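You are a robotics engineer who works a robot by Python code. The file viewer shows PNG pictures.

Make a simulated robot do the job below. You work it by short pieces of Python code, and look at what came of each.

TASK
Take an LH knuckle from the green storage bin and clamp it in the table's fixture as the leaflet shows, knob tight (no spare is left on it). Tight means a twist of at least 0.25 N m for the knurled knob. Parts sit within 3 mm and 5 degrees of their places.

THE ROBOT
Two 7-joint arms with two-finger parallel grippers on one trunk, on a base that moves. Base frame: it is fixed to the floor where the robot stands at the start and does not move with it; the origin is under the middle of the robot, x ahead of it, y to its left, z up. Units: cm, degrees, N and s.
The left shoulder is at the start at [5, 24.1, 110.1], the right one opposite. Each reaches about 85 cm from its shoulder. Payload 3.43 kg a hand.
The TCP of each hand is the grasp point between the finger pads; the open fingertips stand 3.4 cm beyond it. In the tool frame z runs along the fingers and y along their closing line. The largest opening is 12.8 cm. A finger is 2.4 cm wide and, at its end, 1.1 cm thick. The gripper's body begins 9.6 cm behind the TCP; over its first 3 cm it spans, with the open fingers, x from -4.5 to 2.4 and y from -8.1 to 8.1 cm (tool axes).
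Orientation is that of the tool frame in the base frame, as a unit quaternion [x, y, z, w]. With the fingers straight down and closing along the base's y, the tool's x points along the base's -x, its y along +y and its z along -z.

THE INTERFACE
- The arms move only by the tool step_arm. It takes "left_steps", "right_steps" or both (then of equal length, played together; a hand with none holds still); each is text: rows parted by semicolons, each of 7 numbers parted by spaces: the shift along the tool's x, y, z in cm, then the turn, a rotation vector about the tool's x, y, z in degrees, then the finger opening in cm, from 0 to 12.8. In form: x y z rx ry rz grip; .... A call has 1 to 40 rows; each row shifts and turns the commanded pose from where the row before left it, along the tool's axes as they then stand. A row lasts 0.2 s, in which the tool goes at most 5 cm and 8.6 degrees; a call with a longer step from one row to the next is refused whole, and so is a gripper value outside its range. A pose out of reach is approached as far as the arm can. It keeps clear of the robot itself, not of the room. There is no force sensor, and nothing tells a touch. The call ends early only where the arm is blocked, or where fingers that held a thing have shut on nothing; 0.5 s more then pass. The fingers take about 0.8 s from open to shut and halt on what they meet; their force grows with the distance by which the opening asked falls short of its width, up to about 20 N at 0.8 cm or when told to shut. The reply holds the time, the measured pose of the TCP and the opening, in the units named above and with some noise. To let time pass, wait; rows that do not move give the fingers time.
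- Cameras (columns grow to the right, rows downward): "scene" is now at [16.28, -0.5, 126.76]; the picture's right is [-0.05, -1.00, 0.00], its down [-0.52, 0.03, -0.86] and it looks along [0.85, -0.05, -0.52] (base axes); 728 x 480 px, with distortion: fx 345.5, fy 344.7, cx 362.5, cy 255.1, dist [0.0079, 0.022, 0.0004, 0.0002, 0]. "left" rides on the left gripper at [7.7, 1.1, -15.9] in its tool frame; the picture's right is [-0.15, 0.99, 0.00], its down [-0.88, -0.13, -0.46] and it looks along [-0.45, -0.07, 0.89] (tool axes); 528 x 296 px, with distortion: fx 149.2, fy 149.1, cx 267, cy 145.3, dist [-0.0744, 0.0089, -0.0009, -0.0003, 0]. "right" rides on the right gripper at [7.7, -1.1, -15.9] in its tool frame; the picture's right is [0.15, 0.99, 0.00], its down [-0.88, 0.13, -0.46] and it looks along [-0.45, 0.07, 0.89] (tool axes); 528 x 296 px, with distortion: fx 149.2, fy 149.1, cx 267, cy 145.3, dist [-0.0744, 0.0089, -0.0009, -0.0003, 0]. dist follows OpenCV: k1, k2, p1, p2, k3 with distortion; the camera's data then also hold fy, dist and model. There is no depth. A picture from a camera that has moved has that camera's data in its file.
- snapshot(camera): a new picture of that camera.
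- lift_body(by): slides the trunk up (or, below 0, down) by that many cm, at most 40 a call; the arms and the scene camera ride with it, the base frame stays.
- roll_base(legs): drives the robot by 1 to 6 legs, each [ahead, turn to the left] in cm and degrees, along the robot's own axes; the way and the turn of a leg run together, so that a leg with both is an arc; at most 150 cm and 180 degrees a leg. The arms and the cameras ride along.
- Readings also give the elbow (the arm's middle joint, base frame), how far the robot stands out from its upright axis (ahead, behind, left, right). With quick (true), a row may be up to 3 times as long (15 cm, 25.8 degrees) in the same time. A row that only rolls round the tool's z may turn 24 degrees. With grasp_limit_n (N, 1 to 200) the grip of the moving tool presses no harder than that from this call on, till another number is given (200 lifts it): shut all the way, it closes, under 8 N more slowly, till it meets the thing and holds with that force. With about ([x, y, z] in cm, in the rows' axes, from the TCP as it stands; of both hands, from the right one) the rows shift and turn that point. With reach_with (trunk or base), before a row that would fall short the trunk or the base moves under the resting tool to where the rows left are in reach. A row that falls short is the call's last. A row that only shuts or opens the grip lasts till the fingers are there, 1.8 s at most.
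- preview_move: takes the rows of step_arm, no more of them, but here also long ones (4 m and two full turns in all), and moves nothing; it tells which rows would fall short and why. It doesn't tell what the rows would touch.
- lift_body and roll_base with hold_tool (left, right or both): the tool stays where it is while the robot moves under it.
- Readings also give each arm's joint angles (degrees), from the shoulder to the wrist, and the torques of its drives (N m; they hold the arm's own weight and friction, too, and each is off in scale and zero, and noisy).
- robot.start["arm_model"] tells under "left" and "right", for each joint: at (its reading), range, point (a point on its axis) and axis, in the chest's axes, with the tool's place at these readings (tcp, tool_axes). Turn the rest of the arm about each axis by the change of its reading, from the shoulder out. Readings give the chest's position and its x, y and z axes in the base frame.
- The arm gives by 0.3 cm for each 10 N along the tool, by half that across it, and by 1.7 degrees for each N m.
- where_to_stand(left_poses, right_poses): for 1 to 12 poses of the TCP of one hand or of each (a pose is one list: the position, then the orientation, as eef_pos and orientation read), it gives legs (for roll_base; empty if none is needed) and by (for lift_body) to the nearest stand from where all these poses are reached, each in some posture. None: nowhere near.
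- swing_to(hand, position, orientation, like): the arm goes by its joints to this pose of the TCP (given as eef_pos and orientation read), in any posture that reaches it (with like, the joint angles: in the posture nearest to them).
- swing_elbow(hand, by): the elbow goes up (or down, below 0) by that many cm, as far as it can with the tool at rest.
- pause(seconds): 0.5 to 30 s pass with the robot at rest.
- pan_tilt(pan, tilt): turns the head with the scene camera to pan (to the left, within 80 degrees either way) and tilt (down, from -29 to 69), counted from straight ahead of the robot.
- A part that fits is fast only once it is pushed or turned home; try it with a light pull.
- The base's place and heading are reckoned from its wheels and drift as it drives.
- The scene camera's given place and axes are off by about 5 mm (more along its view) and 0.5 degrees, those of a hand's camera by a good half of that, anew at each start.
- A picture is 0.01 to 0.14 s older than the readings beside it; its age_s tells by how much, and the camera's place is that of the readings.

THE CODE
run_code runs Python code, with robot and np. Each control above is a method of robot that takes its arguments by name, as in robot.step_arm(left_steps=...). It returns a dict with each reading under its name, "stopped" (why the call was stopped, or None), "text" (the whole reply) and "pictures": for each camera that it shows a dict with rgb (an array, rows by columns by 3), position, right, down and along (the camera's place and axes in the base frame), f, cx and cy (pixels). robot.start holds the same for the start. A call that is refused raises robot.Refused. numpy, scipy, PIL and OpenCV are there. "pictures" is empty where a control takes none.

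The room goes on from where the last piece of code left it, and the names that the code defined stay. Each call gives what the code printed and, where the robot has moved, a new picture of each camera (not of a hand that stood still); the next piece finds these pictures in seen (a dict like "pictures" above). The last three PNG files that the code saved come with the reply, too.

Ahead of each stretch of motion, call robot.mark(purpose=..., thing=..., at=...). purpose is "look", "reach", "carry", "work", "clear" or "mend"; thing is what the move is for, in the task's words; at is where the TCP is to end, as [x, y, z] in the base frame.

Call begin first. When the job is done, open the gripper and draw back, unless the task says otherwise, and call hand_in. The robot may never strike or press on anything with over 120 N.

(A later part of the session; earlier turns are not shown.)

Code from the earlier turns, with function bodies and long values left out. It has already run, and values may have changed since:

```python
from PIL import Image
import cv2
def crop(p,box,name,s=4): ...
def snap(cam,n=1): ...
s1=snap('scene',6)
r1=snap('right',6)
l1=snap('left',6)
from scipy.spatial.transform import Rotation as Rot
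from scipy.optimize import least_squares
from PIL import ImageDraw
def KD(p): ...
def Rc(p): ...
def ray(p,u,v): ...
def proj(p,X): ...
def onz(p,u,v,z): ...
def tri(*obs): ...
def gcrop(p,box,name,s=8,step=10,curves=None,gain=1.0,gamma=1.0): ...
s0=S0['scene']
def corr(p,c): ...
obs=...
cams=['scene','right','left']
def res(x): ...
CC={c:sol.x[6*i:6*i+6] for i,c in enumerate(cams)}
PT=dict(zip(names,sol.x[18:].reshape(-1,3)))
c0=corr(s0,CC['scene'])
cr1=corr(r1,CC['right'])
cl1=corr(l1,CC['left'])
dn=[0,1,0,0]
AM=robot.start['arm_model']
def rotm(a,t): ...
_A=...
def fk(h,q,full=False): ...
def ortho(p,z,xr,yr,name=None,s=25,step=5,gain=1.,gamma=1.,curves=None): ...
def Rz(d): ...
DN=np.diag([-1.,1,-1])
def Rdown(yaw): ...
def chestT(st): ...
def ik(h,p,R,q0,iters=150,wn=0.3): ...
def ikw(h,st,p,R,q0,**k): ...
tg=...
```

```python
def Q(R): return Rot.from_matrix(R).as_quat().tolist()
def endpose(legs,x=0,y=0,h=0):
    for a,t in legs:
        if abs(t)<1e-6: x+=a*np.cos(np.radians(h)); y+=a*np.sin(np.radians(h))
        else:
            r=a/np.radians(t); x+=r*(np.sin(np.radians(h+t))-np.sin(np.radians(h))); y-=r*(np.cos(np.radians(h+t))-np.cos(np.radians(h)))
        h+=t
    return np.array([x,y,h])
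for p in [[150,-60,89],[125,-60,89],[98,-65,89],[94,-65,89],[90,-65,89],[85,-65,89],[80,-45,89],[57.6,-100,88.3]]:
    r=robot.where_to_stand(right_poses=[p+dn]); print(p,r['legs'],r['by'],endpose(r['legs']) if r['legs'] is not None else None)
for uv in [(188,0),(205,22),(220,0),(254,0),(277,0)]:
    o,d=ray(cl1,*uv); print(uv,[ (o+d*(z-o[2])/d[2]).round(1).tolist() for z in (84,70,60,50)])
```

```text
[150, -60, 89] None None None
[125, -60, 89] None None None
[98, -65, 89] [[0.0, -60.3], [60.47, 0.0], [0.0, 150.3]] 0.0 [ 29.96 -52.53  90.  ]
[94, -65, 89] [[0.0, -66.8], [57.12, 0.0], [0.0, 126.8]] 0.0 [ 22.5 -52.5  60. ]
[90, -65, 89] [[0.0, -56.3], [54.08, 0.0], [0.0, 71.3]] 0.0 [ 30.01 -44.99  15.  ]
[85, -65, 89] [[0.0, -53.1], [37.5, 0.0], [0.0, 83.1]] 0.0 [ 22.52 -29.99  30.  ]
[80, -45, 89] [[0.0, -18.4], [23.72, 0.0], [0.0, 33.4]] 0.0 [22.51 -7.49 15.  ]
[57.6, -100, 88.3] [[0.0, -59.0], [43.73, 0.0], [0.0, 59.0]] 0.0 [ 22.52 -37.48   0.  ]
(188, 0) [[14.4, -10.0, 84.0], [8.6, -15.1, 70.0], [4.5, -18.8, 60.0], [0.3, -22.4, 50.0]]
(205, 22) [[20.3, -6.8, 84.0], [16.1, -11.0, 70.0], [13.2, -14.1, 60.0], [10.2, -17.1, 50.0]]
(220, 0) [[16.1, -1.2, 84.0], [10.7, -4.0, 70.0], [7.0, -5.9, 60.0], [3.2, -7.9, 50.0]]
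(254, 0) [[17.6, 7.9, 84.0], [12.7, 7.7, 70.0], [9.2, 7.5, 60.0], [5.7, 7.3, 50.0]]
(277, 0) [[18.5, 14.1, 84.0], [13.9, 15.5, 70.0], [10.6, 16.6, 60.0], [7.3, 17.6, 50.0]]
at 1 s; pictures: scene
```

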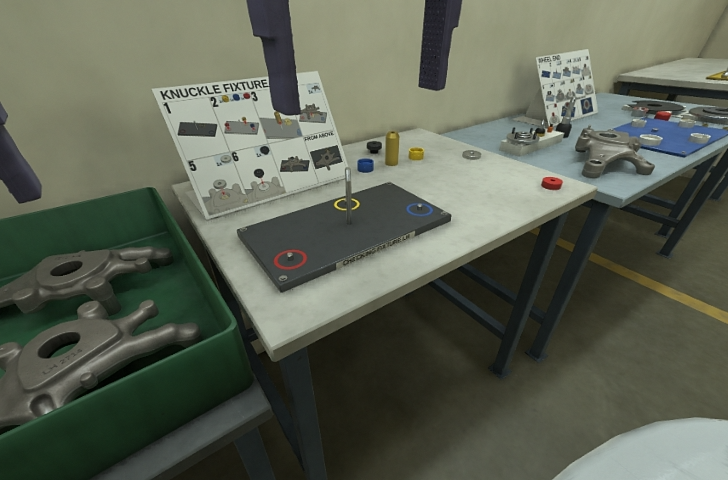

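```python
from scipy.optimize import fsolve
f=lambda v: endpose([[12,v[0]],[v[1],8]],-0.17,-0.24,0.1)[:2]-[27.5,-53]
v=fsolve(f,[-65,50]); legs=[[12,round(v[0],1)],[round(v[1],1),8]]; print(legs,endpose(legs))
for st,p,yaw in [((27.5,-53,-62,110.2),[57.6,-100,88.2],-62),((27.5,-53,-62,110.2),[57.6,-100,97],-62),((27.5,-53,24,110.2),[66.3,-24.5,91],24),((27.5,-53,24,110.2),[66.3,-24.5,107],24)]:
    print(ikw('left',st,p,Rdown(yaw),AM['left']['at']))
LAST={}
def upd(r,pr=True):
    LAST.update({k:v for k,v in r.items() if k!='pictures'})
    if pr:
        print('t',r['t'],'stopped',r['stopped'],'base',r['robot x, y, heading'],'chest',r['chest position'])
        for h in ('left','right'):
            R=Rot.from_quat(r[h+'_orientation']).as_matrix()
            print(h,np.array(r[h+'_eef_pos']),'ypr',Rot.from_matrix(R@DN).as_euler('ZYX',degrees=True),'w',r[h+'_width'],'\n   q',np.array(r[h+'_joint angles']),'tq',np.array(r[h+'_joint torques']))
    return r
robot.mark(purpose="reach",thing="red rest",at=[57.6,-100.3,88.2])
r=upd(robot.roll_base(legs=legs))
r=upd(robot.pan_tilt(pan=18,tilt=43))
```

```text
[[12, np.float64(-72.2)], [np.float64(49.8), 8]] [ 27.55 -52.81 -64.2 ]
(array([  98.34,    8.69, -102.07,   62.16,  -77.62,   84.44, -128.02]), np.float64(2.5315070126570224e-14), np.float64(30.562263021236774), array([ 67.97, -71.89, 114.28]))
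(array([ 108.69,    6.91, -103.98,   58.08,  -68.21,   90.33, -131.05]), np.float64(1.404656949522291e-14), np.float64(24.666033755632412), array([ 66.59, -71.32, 119.68]))
(array([ 106.83,   26.75, -104.39,   94.15,  -75.41,   82.53, -115.46]), np.float64(1.553756987503769e-14), np.float64(32.46716198421477), array([ 42.39,  -6.59, 118.  ]))
(array([ 127.14,   22.06, -106.88,   81.79,  -56.15,   93.76, -124.32]), np.float64(2.1984244384361474e-14), np.float64(21.24172503103854), array([ 40.02, -10.23, 127.52]))
t 7.5 stopped None base [27.71, -51.51, -63.8] chest [27.61, -51.82, 110.08]
left [ 53.75 -87.33 119.87] ypr [-63.5   0.    0. ] w 12.8 
   q [ 129.6   14.1  -87.6   65.6  -57.5  115.2 -120.2] tq [14.16  1.92  3.78 -1.21 -0.01 -0.07  0.04]
right [ 24.42 -95.77 123.72] ypr [-63.76  -0.16  -0.04] w 12.82 
   q [ -25.3  146.6   63.4   78.5  138.7 -113.5   42.8] tq [ 8.51  1.97  4.14 -3.97 -0.12  0.1   0.07]
t 9.1 stopped None base [27.74, -51.56, -63.8] chest [27.63, -51.8, 110.06]
left [ 53.72 -87.36 119.7 ] ypr [-63.5   0.    0. ] w 12.8 
   q [ 129.6   14.1  -87.6   65.6  -57.6  115.2 -120.2] tq [13.48  1.25  3.95 -1.63  0.01  0.04 -0.03]
right [ 24.47 -95.86 123.76] ypr [-63.76   0.     0.  ] w 12.82 
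   q [ -25.3  146.6   63.4   78.5  138.7 -113.5   42.8] tq [ 8.27  2.49  4.05 -4.27 -0.06 -0.01  0.  ]
at 9 s; pictures: scene, right, left
```

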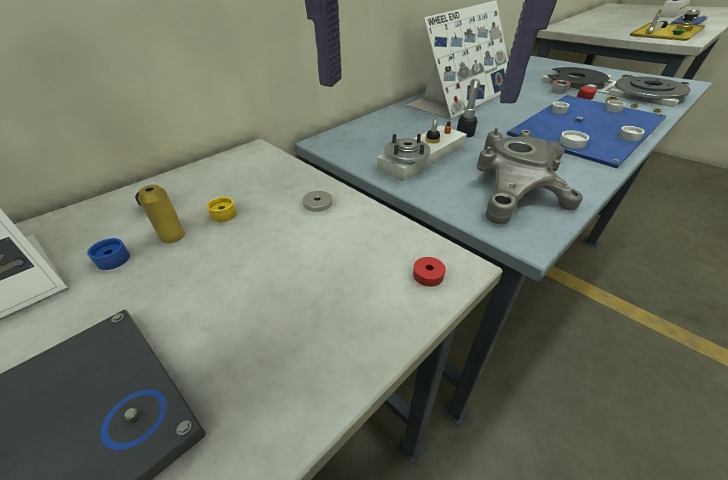

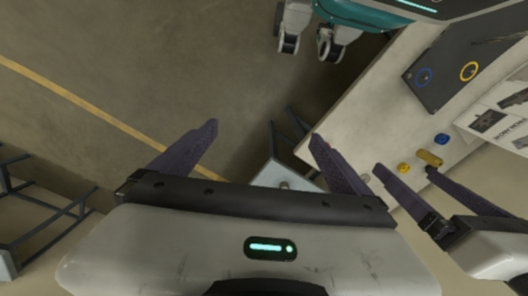

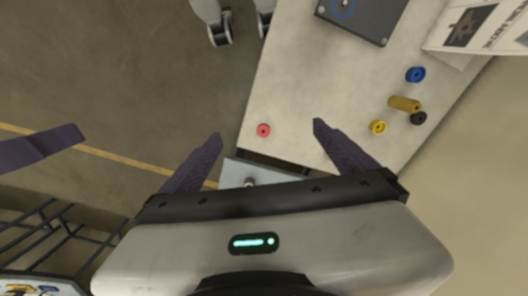

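```python
s2=snap('scene',5); l2=snap('left',5); r2=snap('right',5)
def multi(items,name,cols=None):
    ims=[gcrop(p,b,None,s,**k) for p,b,s,k in items]
    cols=cols or len(ims); rows=[ims[i:i+cols] for i in range(0,len(ims),cols)]
    W=max(sum(i.width for i in r) for r in rows); H=sum(max(i.height for i in r) for r in rows)
    o=Image.new('RGB',(W,H)); y=0
    for r in rows:
        x=0
        for i in r: o.paste(i,(x,y)); x+=i.width
        y+=max(i.height for i in r)
    o.save(name)
def bx(u,v,w,h=None):
    h=h or w; return (int(u-w),int(v-h),int(u-w)+2*w,int(v-h)+2*h)
multi([(s2,bx(429,271,25),10,{}),(s2,bx(317,201,25),10,{}),(s2,bx(221,209,25),10,{}),(s2,bx(108,254,25),10,{}),(s2,bx(160,212,35),7,{}),(s2,bx(118,318,25),10,{})],'a.png',3)
multi([(s2,(90,380,210,460),6,{}),(l2,(305,0,440,140),6,{})],'b.png')
multi([(l2,bx(264,130,20),10,{}),(r2,(355,0,510,190),6,{})],'c.png')
```

```text
at 9 s; pictures: a.png, b.png, c.png
```

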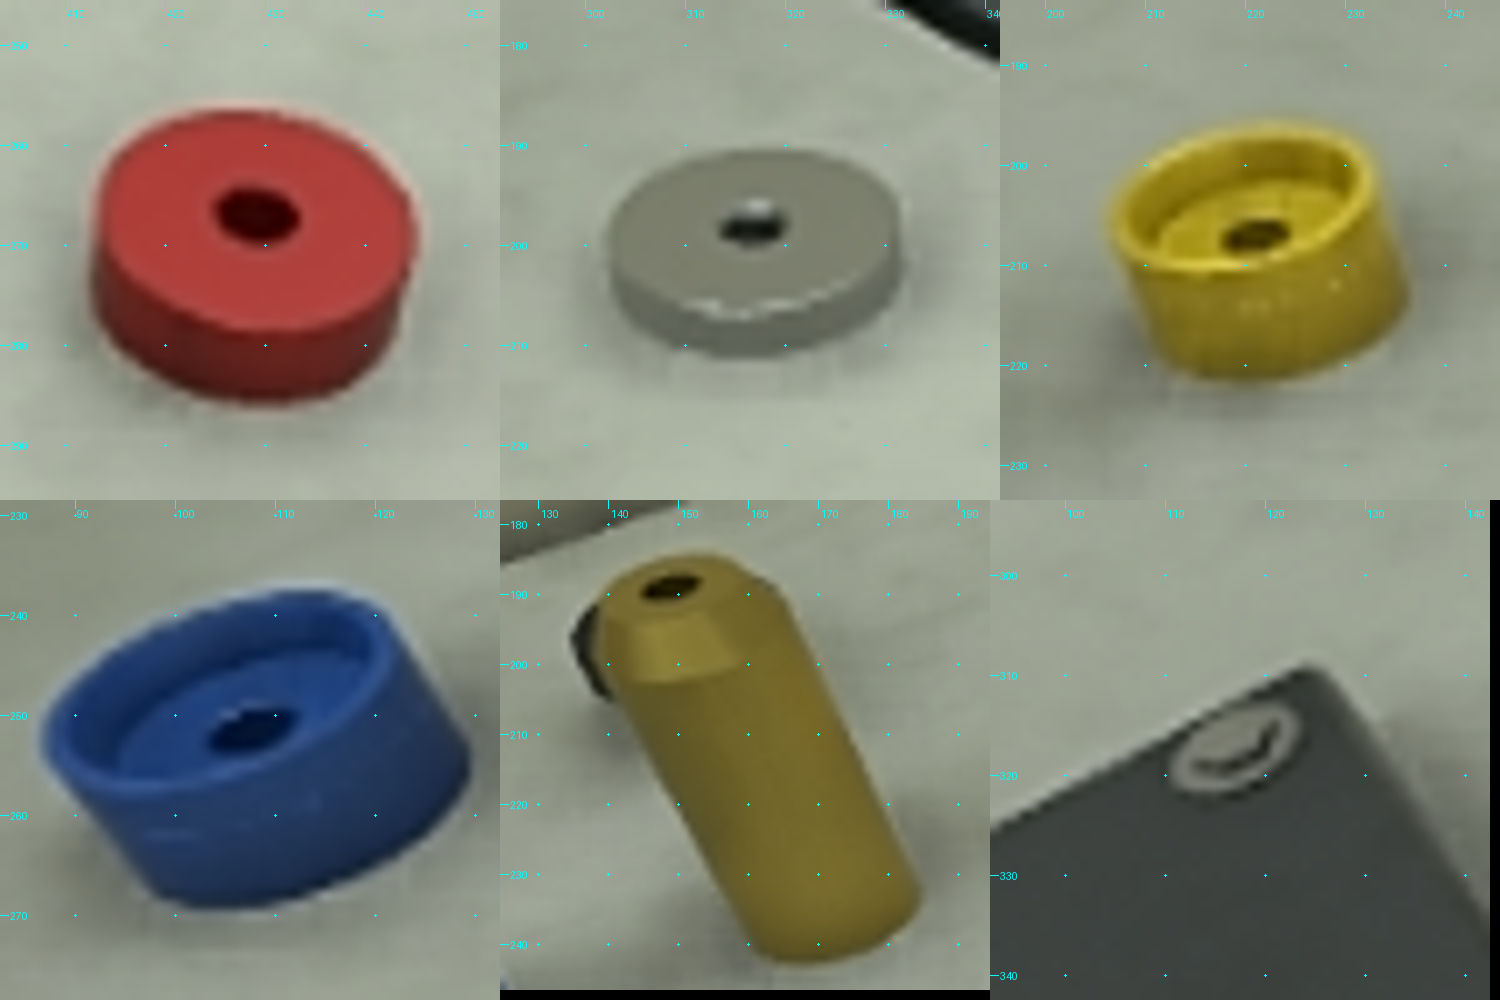

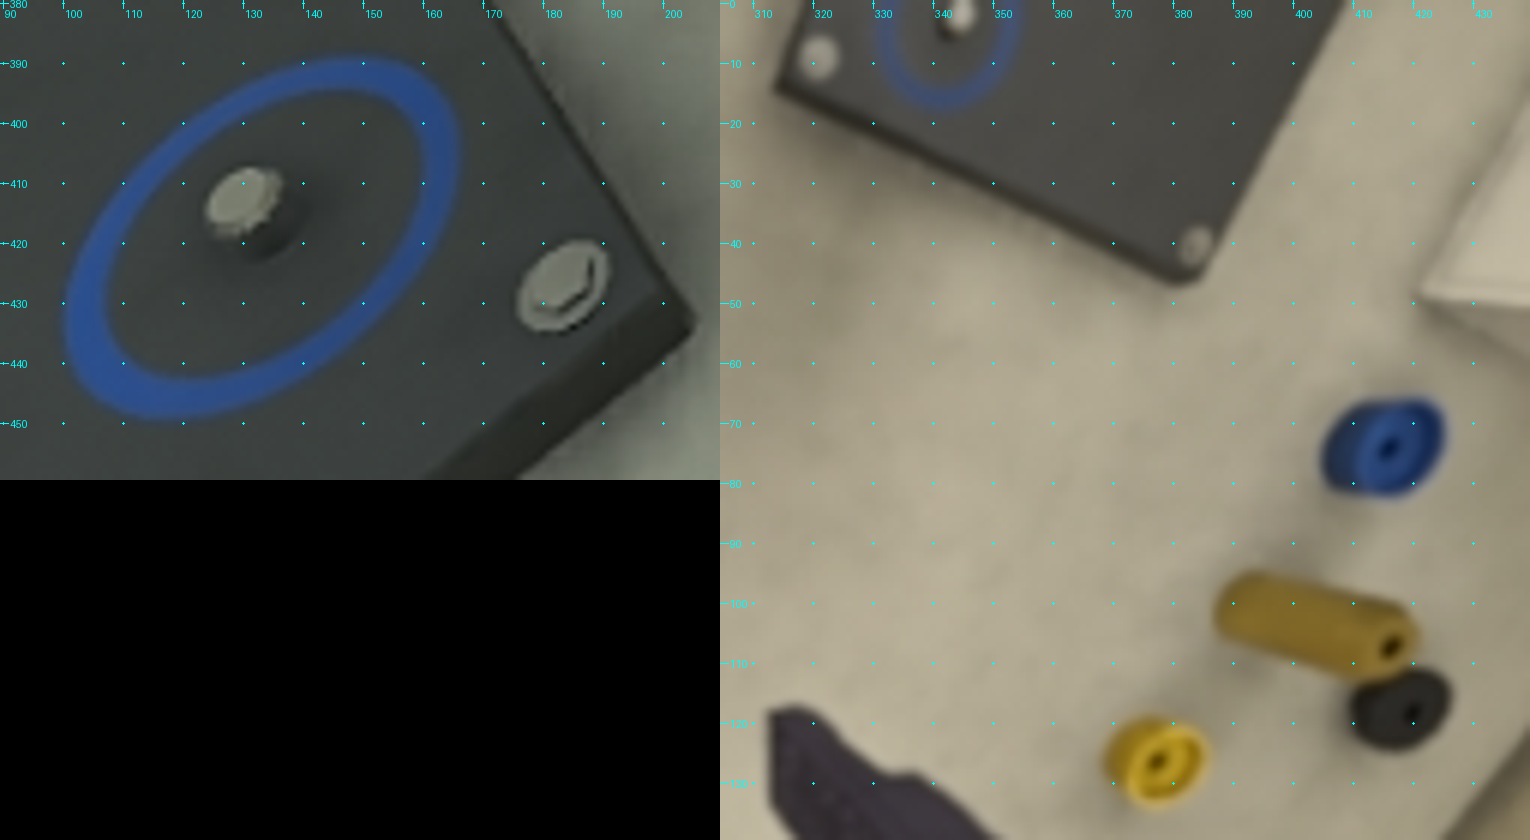

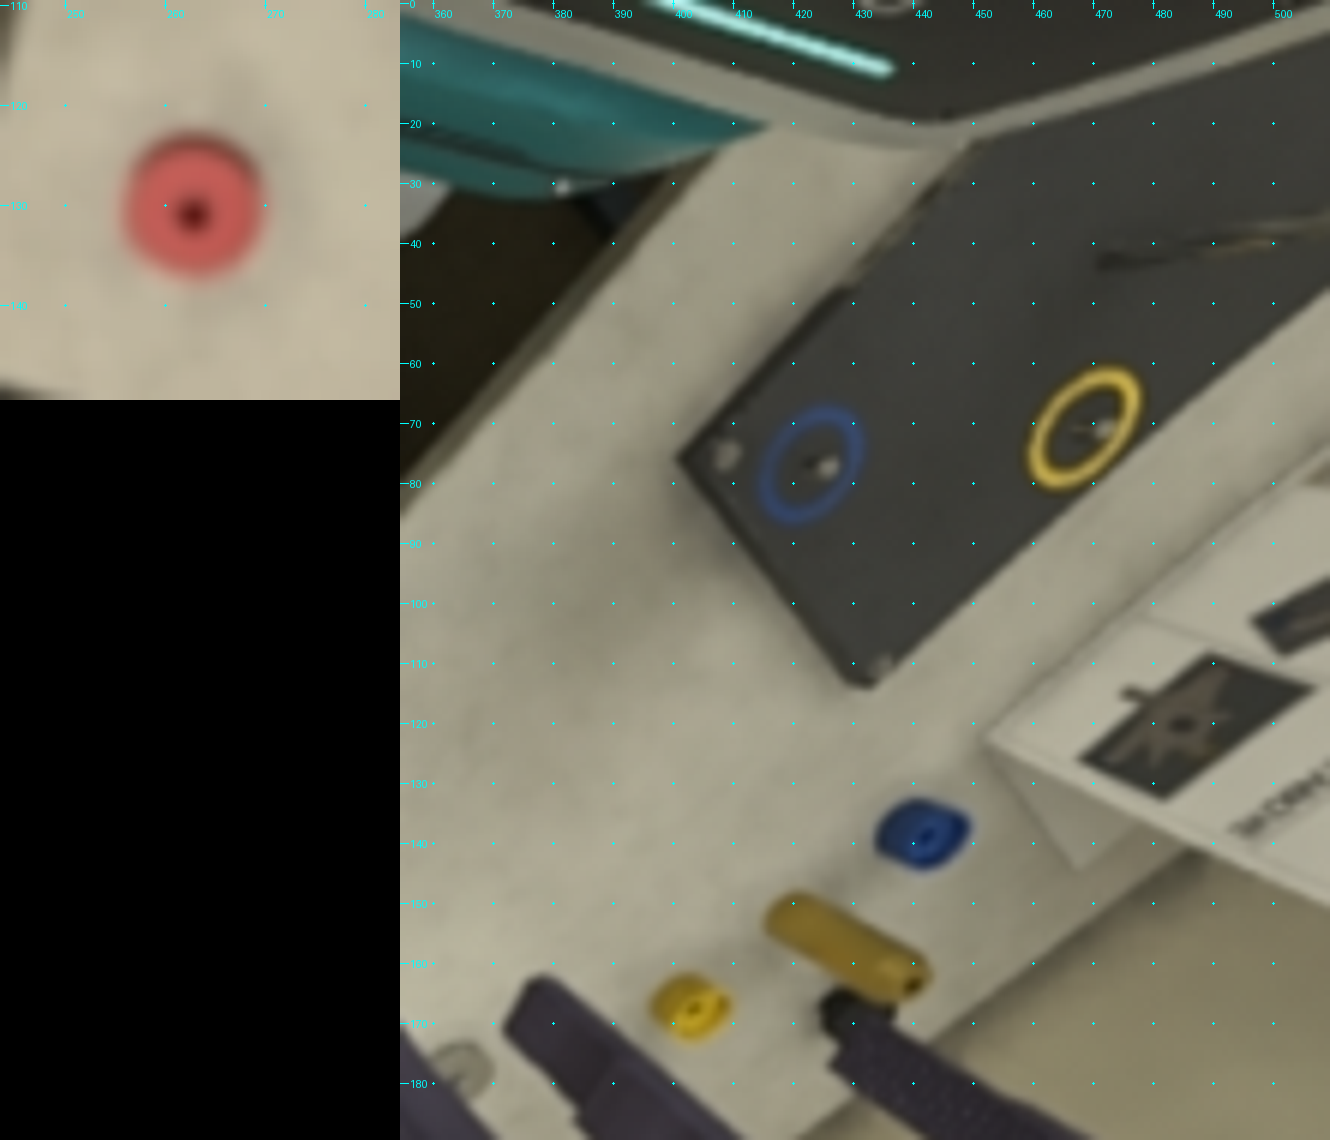

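```python
views={'s0':(s0,'scene',0),'s1':(s1,'scene',0),'r1':(r1,'right',0),'l1':(l1,'left',0),'s2':(s2,'scene',1),'l2':(l2,'left',1),'r2':(r2,'right',1)}
del obs['yellow']; del obs['binFR']
def add(v,**k):
    for n,uv in k.items():
        obs.setdefault(n,[]); obs[n]=[o for o in obs[n] if o[0]!=v]+[(v,)+tuple(uv)]
add('s2',red=(429.2,267.0),washer=(316.8,197.7),yelhole=(221,207.1),bluehole=(107.7,251.4),sleevetop=(149,189),sBR=(116.8,317.0),sFR=(183.2,426.8),bluepin=(129.6,412.5),bluering=(133.5,417.8))
add('l2',red=(262.8,131),sFR=(321,9),sBR=(384,40.4),bluehole=(416,74),yelhole=(377.5,126.3),sleevetop=(416.4,107.3),knob=(420.2,118.2),bluepin=(345,1.5))
add('r2',sFR=(408.8,75),sBR=(435,110.2),bluepin=(425.8,77.2),bluering=(423,77),yelring=(468.5,70.8),bluehole=(442.1,138.9),yelhole=(403.3,167.5),sleevetop=(439.8,163.6),postbase=(472.3,43.2))
add('s1',knob=(373.9,142.8),postbase=(348.5,222.7)); add('s0',knob=(601.8,197),postbase=(550.3,279))
def standT(p,s,c):
    q=dict(p); R=Rz(s[2]); c=np.array([c[0],c[1],0.])
    q['position']=R@(np.array(p['position'])-c)+c+[s[0],s[1],0]
    for k in ('right','down','along'): q[k]=R@p[k]
    return q
from scipy.sparse import lil_matrix
def bundle(cur,pr=True):
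    global CC,PT,CV
    names=[n for n in obs if len(obs[n])>=2]; vn=list(views); sts=sorted({v[2] for v in views.values()}-{cur})
    nS=3*len(sts); nV=6*len(vn)
    vo={v:[(names.index(n),o[1],o[2],o[3] if len(o)>3 else .3) for n in names for o in obs[n] if o[0]==v] for v in vn}
    def unpack(x):
        C={c:x[6*i:6*i+6] for i,c in enumerate(cams)}; S={s:x[18+3*i:21+3*i] for i,s in enumerate(sts)}; S[cur]=np.zeros(3)
        E=x[18+nS:18+nS+nV].reshape(-1,6); P=x[18+nS+nV:].reshape(-1,3)
        V={k:standT(corr(views[k][0],C[views[k][1]]+E[i]),S[views[k][2]],(50,-50)) for i,k in enumerate(vn)}
        return C,S,E,P,V
    def res(x):
        C,S,E,P,V=unpack(x); out=[]
        for v in vn:
            if vo[v]:
                a=np.array(vo[v]); out.append(((proj(V[v],P[a[:,0].astype(int)])-a[:,1:3])/a[:,3:4]).ravel())
        for c in cams: out.append(C[c]/(np.array([.4,.4,.7,.4,.4,.4])*(1 if c=='scene' else .6)))
        for s in sts: out.append(S[s]/[2,2,1.5])
        out.append((E/[.04,.04,.04,.07,.07,.07]).ravel())
        zs=np.array([P[names.index(n)][2] for n in ['redring','bluering','yelring','postbase']]+[P[names.index(n)][2]-.12 for n in ['sFL','sFR','sBL','sBR']])
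        out.append((zs-zs.mean())/.04)
        return np.concatenate(out)
    x0=np.r_[np.concatenate([CC[c] for c in cams]),np.zeros(nS+nV),np.concatenate([PT[n] if n in PT else tri(*[(views[o[0]][0],o[1],o[2]) for o in obs[n]])[0] for n in names])]
    sol=least_squares(res,x0,loss='soft_l1',f_scale=2,max_nfev=30)
    CC,S,E,P,CV=unpack(sol.x); PT=dict(zip(names,P))
    cov=np.linalg.inv(sol.jac.T@sol.jac); sd=np.sqrt(np.diag(cov)); sp=sd[18+nS+nV:].reshape(-1,3)
    print('cost',sol.cost,len(sol.fun)-len(x0),'\n',CC,S)
    if pr:
        for i,n in enumerate(names):
            if pr is True or n in pr: print(n,PT[n],sp[i],[(o[0],(proj(CV[o[0]],PT[n])[0]-o[1:3]).round(1).tolist()) for o in obs[n] if np.abs(proj(CV[o[0]],PT[n])[0]-o[1:3]).max()>.6])
import time; t=time.time(); bundle(1); print(time.time()-t)
def circ(c,r,n=48,R=np.eye(3)):
    a=np.linspace(0,2*np.pi,n+1); return np.array(c)+r*np.stack([np.cos(a),np.sin(a),0*a],1)@R.T
p=CV['s2']
def cyl(n,r,zs): return [circ(PT[n]+[0,0,z],r) for z in zs]+[circ(PT[n],.65)]
multi([(p,bx(429,271,25),10,dict(curves=cyl('red',2.65,[0,-1.8]))),(p,bx(317,201,25),10,dict(curves=cyl('washer',3.1,[0,-1]))),(p,bx(221,209,25),10,dict(curves=cyl('yelhole',2.4,[1,-1.8]))),(p,bx(108,254,25),10,dict(curves=cyl('bluehole',2.4,[1,-1.8]))),(p,bx(160,212,35),7,dict(curves=cyl('sleevetop',2.05,[-1.5,-10]))),(p,bx(133,418,40),6,dict(curves=[circ(PT['bluering'],3.2),circ(PT['bluering'],2.6),circ(PT['bluering'],.55),circ(PT['bluepin'],.55)]))],'a.png',3)
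```

```text
cost 33.16096960589272 98 
 {'scene': array([ 0.23, -0.09, -0.34, -0.04, -0.06,  0.56]), 'right': array([ 0.1 ,  0.04,  0.15,  0.19,  0.24, -0.11]), 'left': array([ 0.11, -0.  ,  0.09, -0.19, -0.32,  0.15])} {0: array([-0.63,  0.16, -0.59]), 1: array([0., 0., 0.])}
redring [ 65.5  -24.41  86.71] [0.31 0.38 0.46] []
redpin [ 65.67 -24.44  87.76] [0.37 0.4  0.48] []
sFL [ 61.06 -20.75  86.83] [0.29 0.4  0.46] []
sFR [ 60.44 -61.29  86.84] [0.23 0.17 0.46] []
sBL [ 81.47 -21.04  86.83] [0.43 0.42 0.46] []
sBR [ 80.87 -61.53  86.82] [0.38 0.2  0.46] []
bluering [ 65.26 -58.08  86.73] [0.27 0.18 0.46] [('l1', [-0.0, -0.6])]
bluepin [ 65.37 -58.15  87.78] [0.27 0.18 0.45] []
yelring [ 77.86 -45.77  86.71] [0.37 0.26 0.46] []
red [ 56.01 -99.17  86.44] [0.25 0.31 0.47] []
washer [  84.47 -100.05   85.94] [0.48 0.37 0.49] []
sleevetop [ 95.78 -74.91  94.58] [0.5  0.23 0.42] [('l1', [0.5, 0.9])]
bore [73.76 13.46 81.21] [0.58 0.65 0.59] []
boss1 [82.4   9.47 80.34] [0.69 0.63 0.63] []
boss2 [78.   20.28 80.98] [0.69 0.72 0.67] []
boss3 [77.73  0.83 79.61] [0.6  0.56 0.61] []
yelhole [ 94.81 -84.67  86.49] [0.55 0.26 0.5 ] []
bluehole [ 96.74 -65.29  86.47] [0.55 0.23 0.5 ] []
knob [107.33 -76.67  87.91] [0.61 0.27 0.47] []
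postbase [ 70.06 -41.18  86.67] [0.32 0.27 0.46] []
1.0369288921356201
at 9 s; pictures: a.png
```

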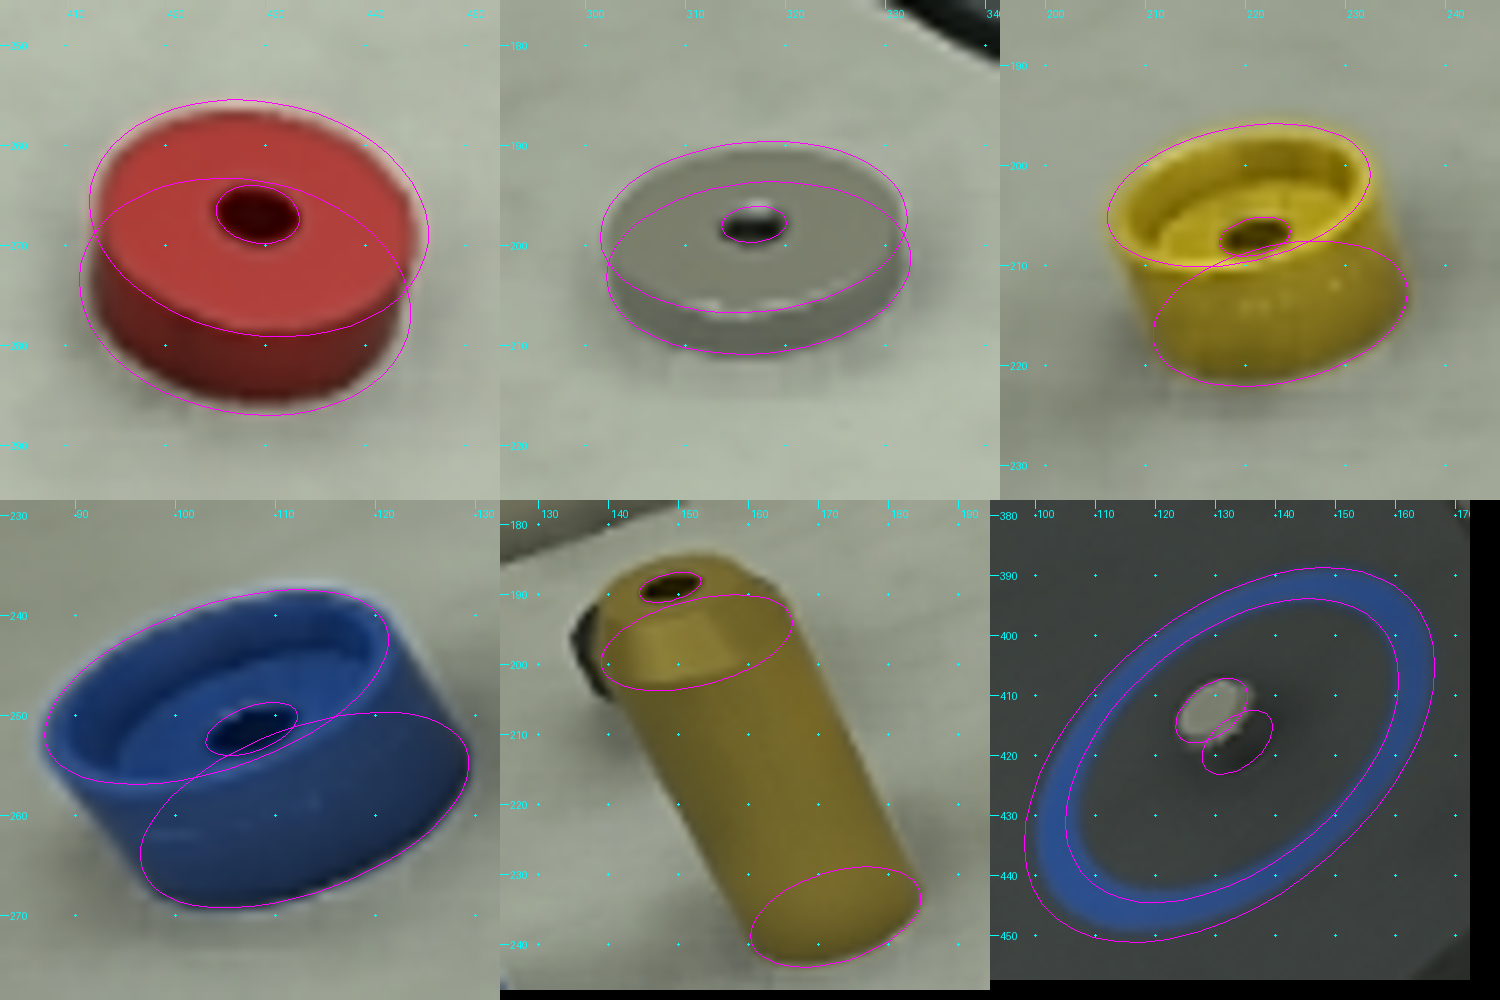

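```python
from scipy.spatial.transform import Slerp
from scipy.ndimage import gaussian_filter1d
GR={'left':12.8,'right':12.8}
def pose(h): return np.array(LAST[h+'_eef_pos'],float),Rot.from_quat(LAST[h+'_orientation']).as_matrix()
def dense(h,wps,v=4.0,w=7.0,smooth=0.6,start=None):
    # wps: (pos,R or None,grip or None[,speed]); gives a function of s in 0..1 and the cost in rows
    p,R=start or pose(h); P=[p];Rs=[R];G=[GR[h]];T=[0]
    for wp in wps:
        P.append(np.array(wp[0],float)); Rs.append(Rs[-1] if wp[1] is None else wp[1]); G.append(G[-1] if wp[2] is None else wp[2])
        vv=wp[3] if len(wp)>3 else v
        T.append(T[-1]+max(np.linalg.norm(P[-1]-P[-2])/vv,np.degrees(Rot.from_matrix(Rs[-2].T@Rs[-1]).magnitude())/w,1e-3))
    T=np.array(T); N=600; ts=np.linspace(0,T[-1],N); P=np.array(P)
    Pd=np.stack([np.interp(ts,T,P[:,i]) for i in range(3)],1)
    if len(wps)>1 and smooth:
        ext=np.r_[2*Pd[0]-Pd[:0:-1],Pd,2*Pd[-1]-Pd[-2::-1]]
        Pd=gaussian_filter1d(ext,min(smooth/T[-1]*N,N/5),axis=0)[N-1:2*N-1]
    sl=Slerp(T,Rot.from_matrix(Rs))
    def f(s):
        t=min(max(s,0),1)*T[-1]
        return np.array([np.interp(t,ts,Pd[:,i]) for i in range(3)]),sl(t).as_matrix(),np.interp(t,T,G)
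    return f,T[-1]
def prof(cost,n=None):
    n=n or (int(np.ceil(cost+2)) if cost>1.5 else int(np.ceil(cost*1.5)))
    i=np.arange(n); w=np.minimum(1,np.minimum(i+1,n-i)/3); return np.r_[0,np.cumsum(w)]/w.sum()
def torows(ps):
    rows=[]
    for (p0,R0,_),(p1,R1,g) in zip(ps[:-1],ps[1:]):
        rows.append(np.r_[R0.T@(p1-p0),Rot.from_matrix(R0.T@R1).as_rotvec(degrees=True),g])
    return rows
def txt(rows): return '; '.join(' '.join('%.4f'%x for x in r) for r in rows)
def plan(n=None,**k):
    hs={h:k.pop(h) for h in ('left','right') if h in k}
    D={h:dense(h,w,**k) for h,w in hs.items()}; ss=prof(max(c for f,c in D.values()),n)
    return {h:torows([f(s) for s in ss]) for h,(f,c) in D.items()}
def prev(pl):
    r=robot.preview_move(**{h+'_steps':txt(x) for h,x in pl.items()}); print('rows',[len(x) for x in pl.values()],r['text']); return r
def run(pl,pr=True,**k):
    r=robot.step_arm(**{h+'_steps':txt(x) for h,x in pl.items()},**k)
    for h,x in pl.items(): GR[h]=x[-1][6]
    if r['stopped']: print(r['text'])
    return upd(r,pr)
def grip(pr=True,lim=None,**k):
    return run({h:[np.r_[np.zeros(6),g]] for h,g in k.items()},pr,**({'grasp_limit_n':lim} if lim else {}))
pl=plan(left=[([56.0,-99.17,101],Rdown(-62),8),([56.0,-99.17,92.5],None,7.5)])
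r=prev(pl); print(r.keys())
```

```text
rows [10] every row is in reach
dict_keys(['stopped', 'text', 'every row is in reach', 'pictures'])
at 9 s; pictures: scene
```

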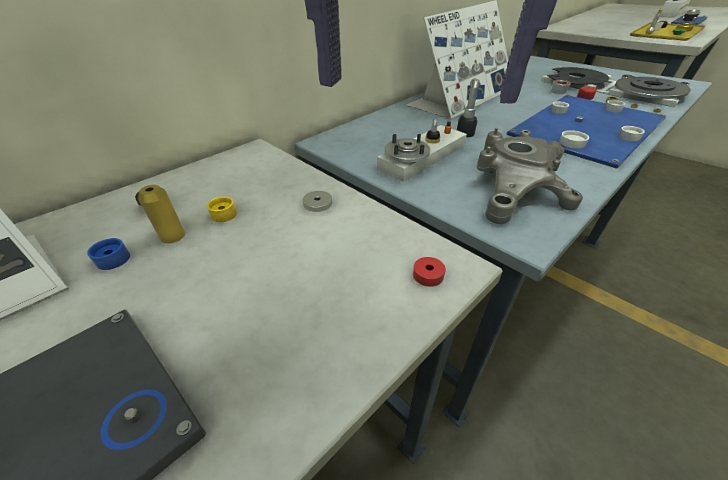

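```python
robot.mark(purpose="reach",thing="red rest",at=[56.0,-99.2,88.4])
r=run(pl)
s3=snap('scene',4); l3=snap('left',4)
cl=corr(l3,CC['left']); cs=corr(s3,CC['scene'])
def fingers(h,w=None):
    p,R=pose(h); w=w or LAST[h+'_width']; out=[]
    for sg in (-1,1):
        a=np.array([[-1.2,sg*w/2,0],[-1.2,sg*w/2,3.4],[-1.2,sg*(w/2+1.1),3.4],[1.2,sg*(w/2+1.1),3.4],[1.2,sg*w/2,3.4],[-1.2,sg*w/2,3.4],[1.2,sg*w/2,3.4],[1.2,sg*w/2,0]])
        out.append((p+a@R.T,'lime'))
    return out
gcrop(cl,(180,0,528,200),'a.png',4,curves=[PT[n] for n in ['red','washer','yelhole','bluehole','sleevetop','knob']]+[circ(PT['red'],2.45)]+fingers('left'))
gcrop(cs,(370,150,500,300),'b.png',6,curves=[circ(PT['red'],2.45)]+fingers('left'))
```

```text
t 11.7 stopped None base [27.74, -51.56, -63.8] chest [27.71, -51.77, 110.21]
left [ 55.96 -99.35  92.58] ypr [-62.26   0.1   -0.06] w 7.61 
   q [ 106.4    8.  -107.4   62.9  -68.6   84.6 -127.3] tq [18.14  1.58  4.82 -0.84  0.05  0.08  0.01]
right [ 24.47 -95.86 123.75] ypr [-63.76   0.     0.  ] w 12.82 
   q [ -25.3  146.5   63.4   78.7  138.7 -113.4   42.9] tq [ 8.16  2.41  4.04 -4.28 -0.03 -0.01  0.02]
at 12 s; pictures: scene, left, a.png, b.png
```

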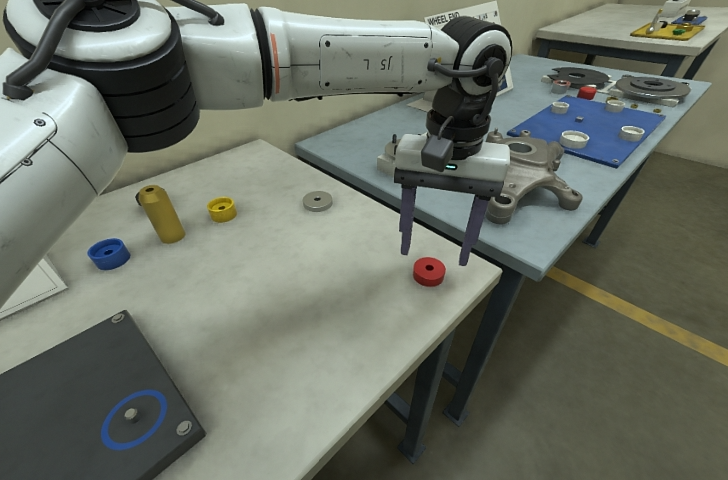

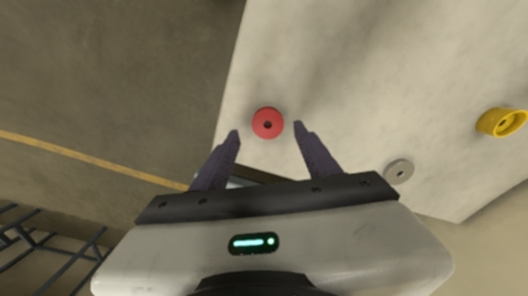

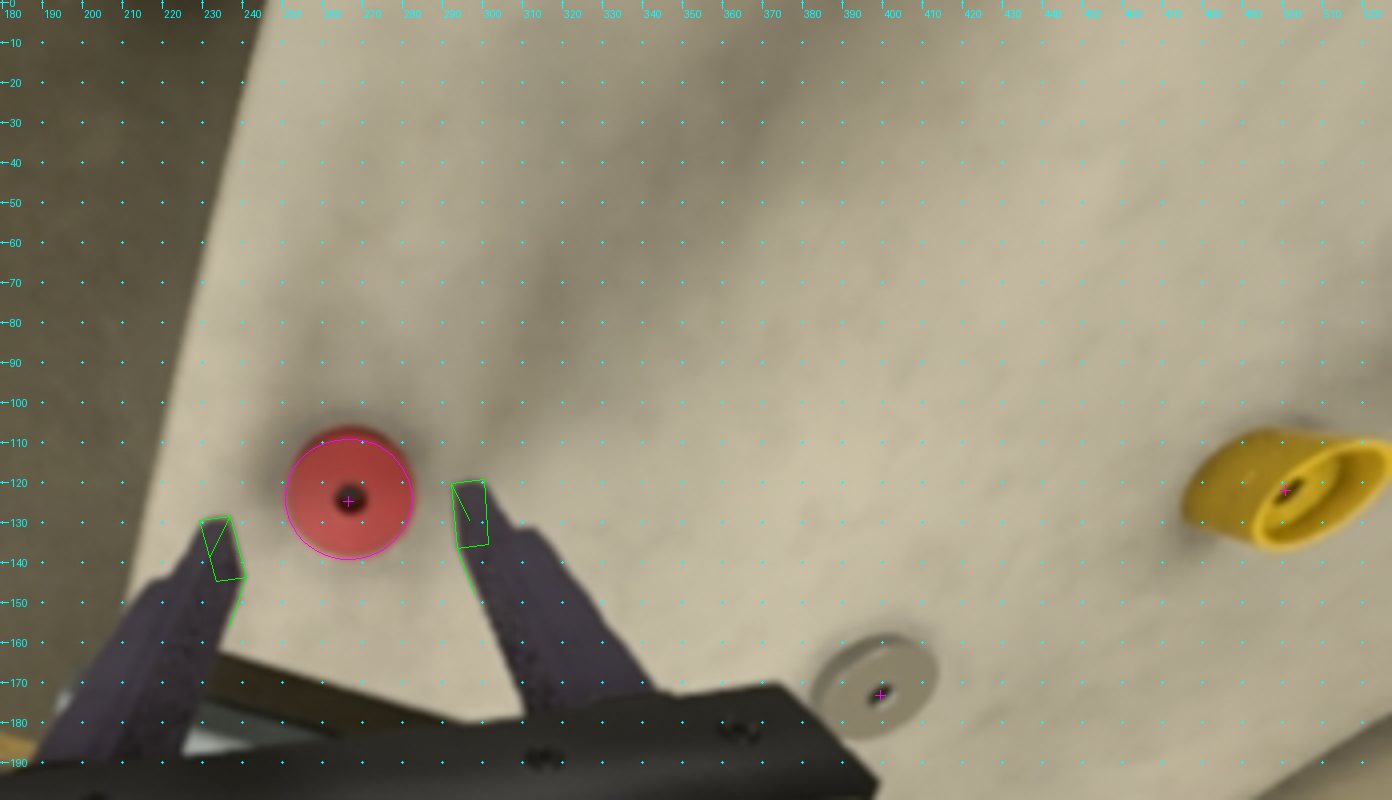

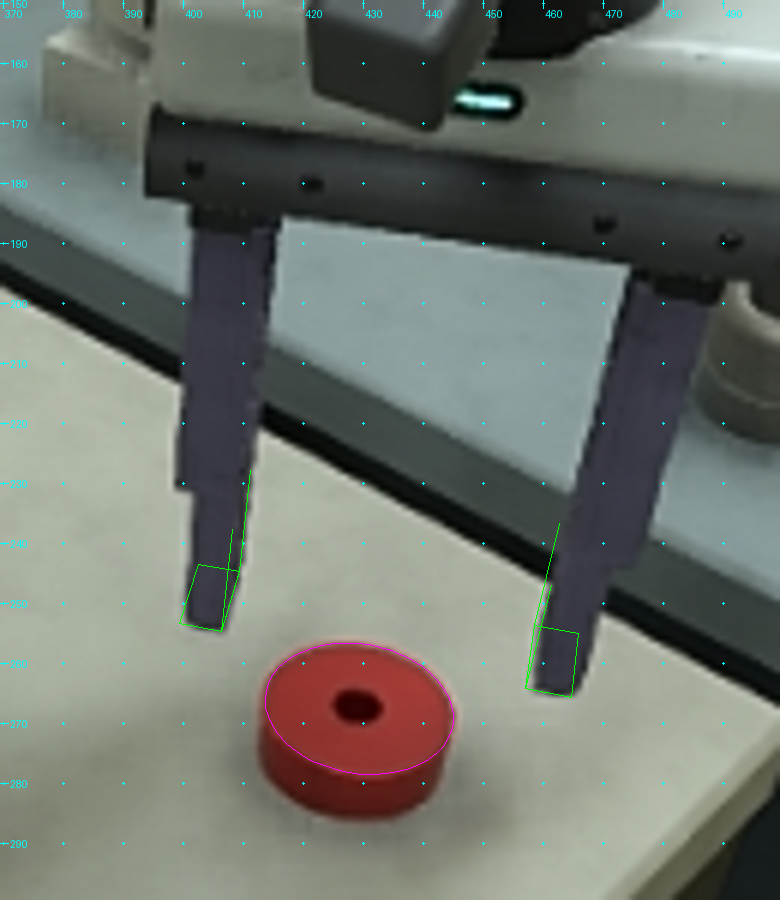

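```python
views['l3']=(l3,'left',1); add('l3',red=(267.1,124.3),washer=(399.4,173.1),yelhole=(501.6,122))
bundle(1,pr=['red','bluering','yelhole'])
P=PT['red']; zt=P[2]-1.75; print('table',zt)
r=run(plan(left=[([P[0],P[1],zt+3.4+.3],Rdown(-62),7)],v=2))
r=grip(left=0)
l4=snap('left',4); s4=snap('scene',4)
multi([(corr(l4,CC['left']),bx(267,137,40),8,dict(curves=[circ(P,2.45)]+fingers('left'))),(corr(s4,CC['scene']),bx(429,265,40),8,dict(curves=[circ(P,2.45)]+fingers('left')))],'a.png')
```

```text
cost 33.97357162175801 104 
 {'scene': array([ 0.22, -0.06, -0.32, -0.02, -0.09,  0.57]), 'right': array([ 0.11,  0.03,  0.17,  0.18,  0.27, -0.12]), 'left': array([ 0.1 ,  0.03,  0.1 , -0.16, -0.3 ,  0.12])} {0: array([-0.64,  0.13, -0.59]), 1: array([0., 0., 0.])}
bluering [ 65.28 -58.05  86.72] [0.18 0.17 0.32] [('l1', [-0.0, -0.6])]
red [ 56.04 -99.1   86.43] [0.17 0.19 0.32] []
yelhole [ 94.8  -84.63  86.53] [0.27 0.21 0.3 ] []
table 84.68272710065683
t 13.2 stopped None base [27.74, -51.55, -63.8] chest [27.71, -51.76, 110.21]
left [ 56.06 -98.88  88.34] ypr [-61.85   0.06   0.1 ] w 7.03 
   q [ 102.7    8.7 -108.9   64.9  -71.1   80.5 -125.8] tq [16.72  0.34  4.47 -0.55  0.06 -0.07 -0.01]
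right [ 24.46 -95.84 123.77] ypr [-63.76  -0.16  -0.04] w 12.82 
   q [ -25.3  146.5   63.4   78.7  138.7 -113.4   42.9] tq [ 8.24  2.29  4.1  -4.16 -0.05 -0.01  0.03]
t 14.5 stopped None base [27.74, -51.56, -63.8] chest [27.71, -51.76, 110.21]
left [ 56.04 -98.87  88.35] ypr [-62.01  -0.04   0.16] w 4.86 
   q [ 102.8    8.5 -109.    64.9  -71.2   80.6 -125.6] tq [16.21  0.41  4.52 -0.29  0.08 -0.06  0.02]
right [ 24.46 -95.84 123.76] ypr [-63.76  -0.16  -0.04] w 12.82 
   q [ -25.3  146.5   63.4   78.7  138.7 -113.4   42.9] tq [ 8.14  2.55  4.14 -4.31 -0.04 -0.01  0.02]
at 15 s; pictures: scene, left, a.png
```

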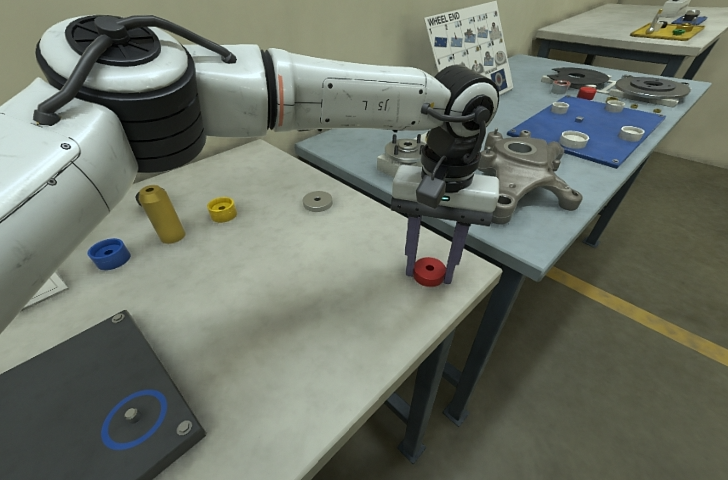

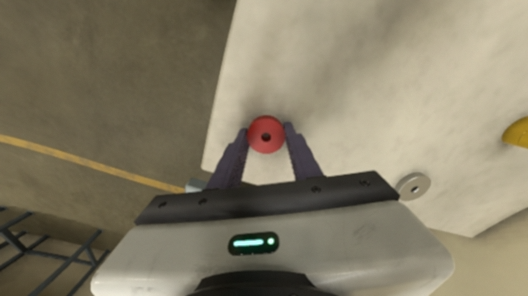

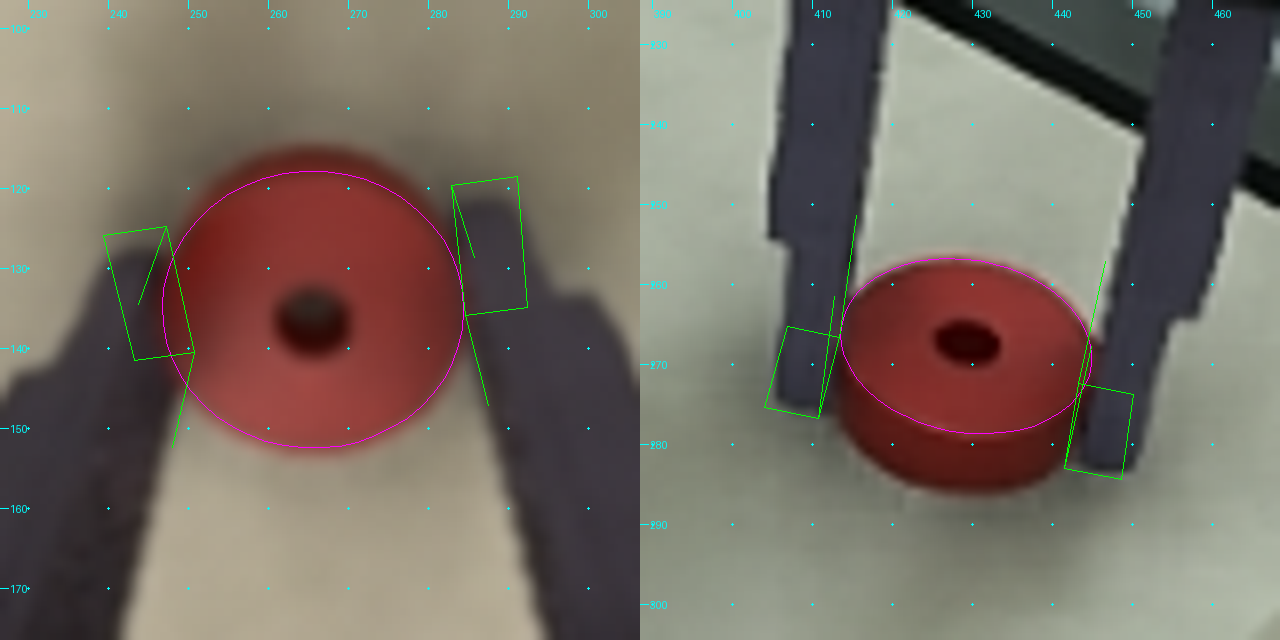

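```python
robot.mark(purpose="carry",thing="red rest",at=[65.5,-24.4,90.4])
# place relative to the base that will stand over the red pin after a turn of 88 degrees
b=np.array(LAST['chest position'][:2]+[0]); turn=88
tgt=b+Rz(-turn)@(np.r_[PT['redring'][:2],0]-b); tgt[2]=107; print(tgt)
p,R=pose('left')
pl=plan(left=[(p+[0,0,5],None,0),(tgt,Rdown(35-turn),0)]); prev(pl)
r=run(pl)
l5=snap('left',4)
multi([(corr(l4,CC['left']),bx(267,137,40),8,{}),(corr(l5,CC['left']),bx(267,137,40),8,dict(curves=fingers('left')))],'a.png')
print('post top',[onz(CV['s1'],347.3,168,z) for z in (98,99,100)])
print('leaflet',tri((CV['s0'],559.5,113),(CV['s1'],317.5,71)),tri((CV['s0'],400,118),(CV['s1'],151.5,88.5)))
```

```text
[ 56.38 -88.58 107.  ]
rows [8] every row is in reach
t 16.5 stopped None base [27.73, -51.56, -63.8] chest [27.72, -51.78, 110.24]
left [ 56.33 -88.6  107.  ] ypr [-52.87  -0.15  -0.31] w 4.86 
   q [ 125.2   22.9 -102.2   84.8  -58.3   95.1 -109.4] tq [15.09  0.98  4.98 -2.05  0.11  0.11  0.01]
right [ 24.47 -95.86 123.75] ypr [-63.76   0.     0.  ] w 12.82 
   q [ -25.4  146.5   63.4   78.7  138.7 -113.3   42.9] tq [ 8.34  2.28  4.13 -4.39 -0.06 -0.05  0.02]
post top [array([ 73.01, -43.21,  98.  ]), array([ 70.92, -41.84,  99.  ]), array([ 68.83, -40.48, 100.  ])]
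leaflet (array([110.45, -58.77, 110.92]), [[-0.1, 0.2], [0.0, -0.2]]) (array([109.82, -16.24, 111.  ]), [[0.0, -0.2], [0.0, 0.3]])
at 17 s; pictures: scene, left, a.png
```

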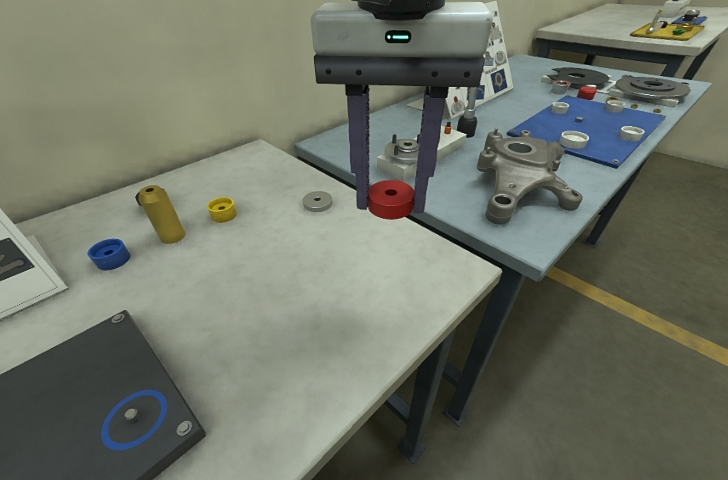

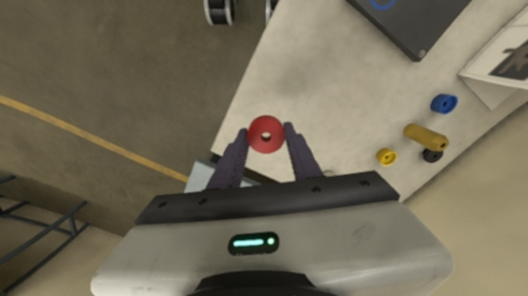

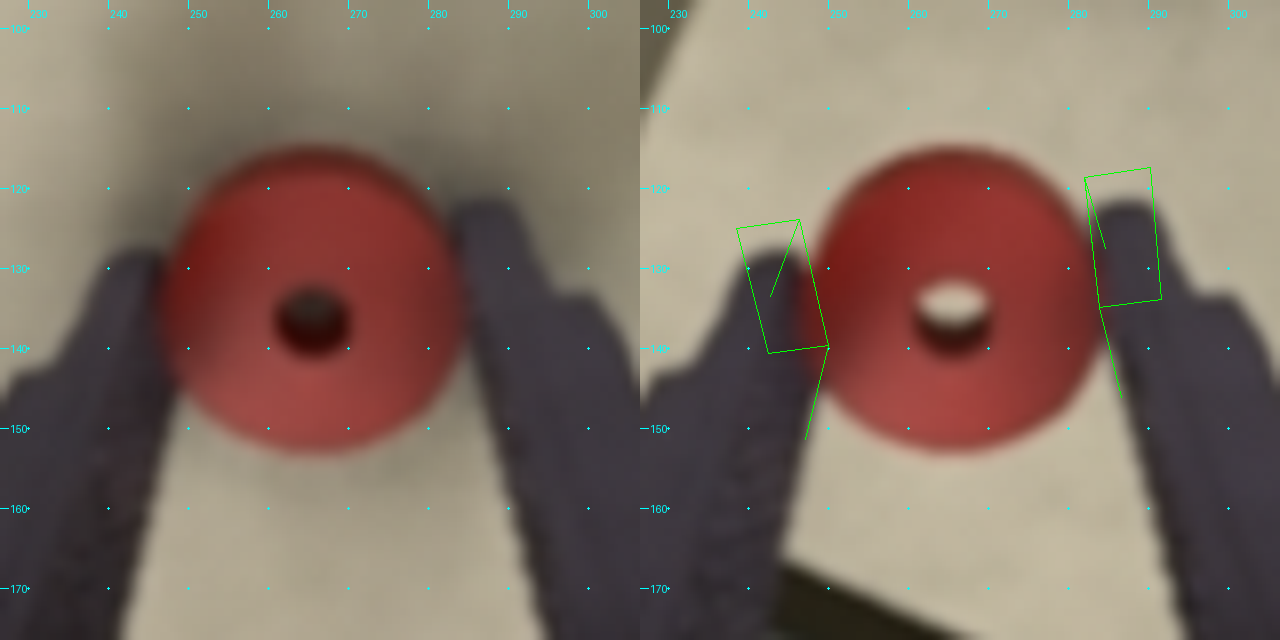

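```python
def mount(r,h):
    p=np.array(r[h+'_eef_pos']); R=Rot.from_quat(r[h+'_orientation']).as_matrix(); c=r['pictures'][h]
    return R.T@(c['position']-p),R.T@Rc(c)
np.set_printoptions(precision=3)
print(mount(robot.start,'left'),mount(robot.start,'right'),mount(r,'left'),sep='\n')
print(r['pictures']['left']['position'],l5['position'],seen['left']['position'],r['pictures']['left']['along'],l5['along'],seen['left']['along'])
print(robot.snapshot(camera='left').keys())
s5=snap('scene',4); l5=snap('left',4)
r=upd(robot.roll_base(legs=[[0,88]]))
r=upd(robot.pan_tilt(pan=-14,tilt=43))
s6=snap('scene',5); l6=snap('left',5); r6=snap('right',5)
```

```text
Traceback (most recent call last):
  File "code19", line 6, in <module>
    print(mount(robot.start,'left'),mount(robot.start,'right'),mount(r,'left'),sep='\n')
                                                               ~~~~~^^^^^^^^^^
  File "code19", line 3, in mount
    p=np.array(r[h+'_eef_pos']); R=Rot.from_quat(r[h+'_orientation']).as_matrix(); c=r['pictures'][h]
                                                                                     ~~~~~~~~~~~~~^^^
KeyError: 'left'
at 17 s; pictures: none, as the robot has not moved
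```

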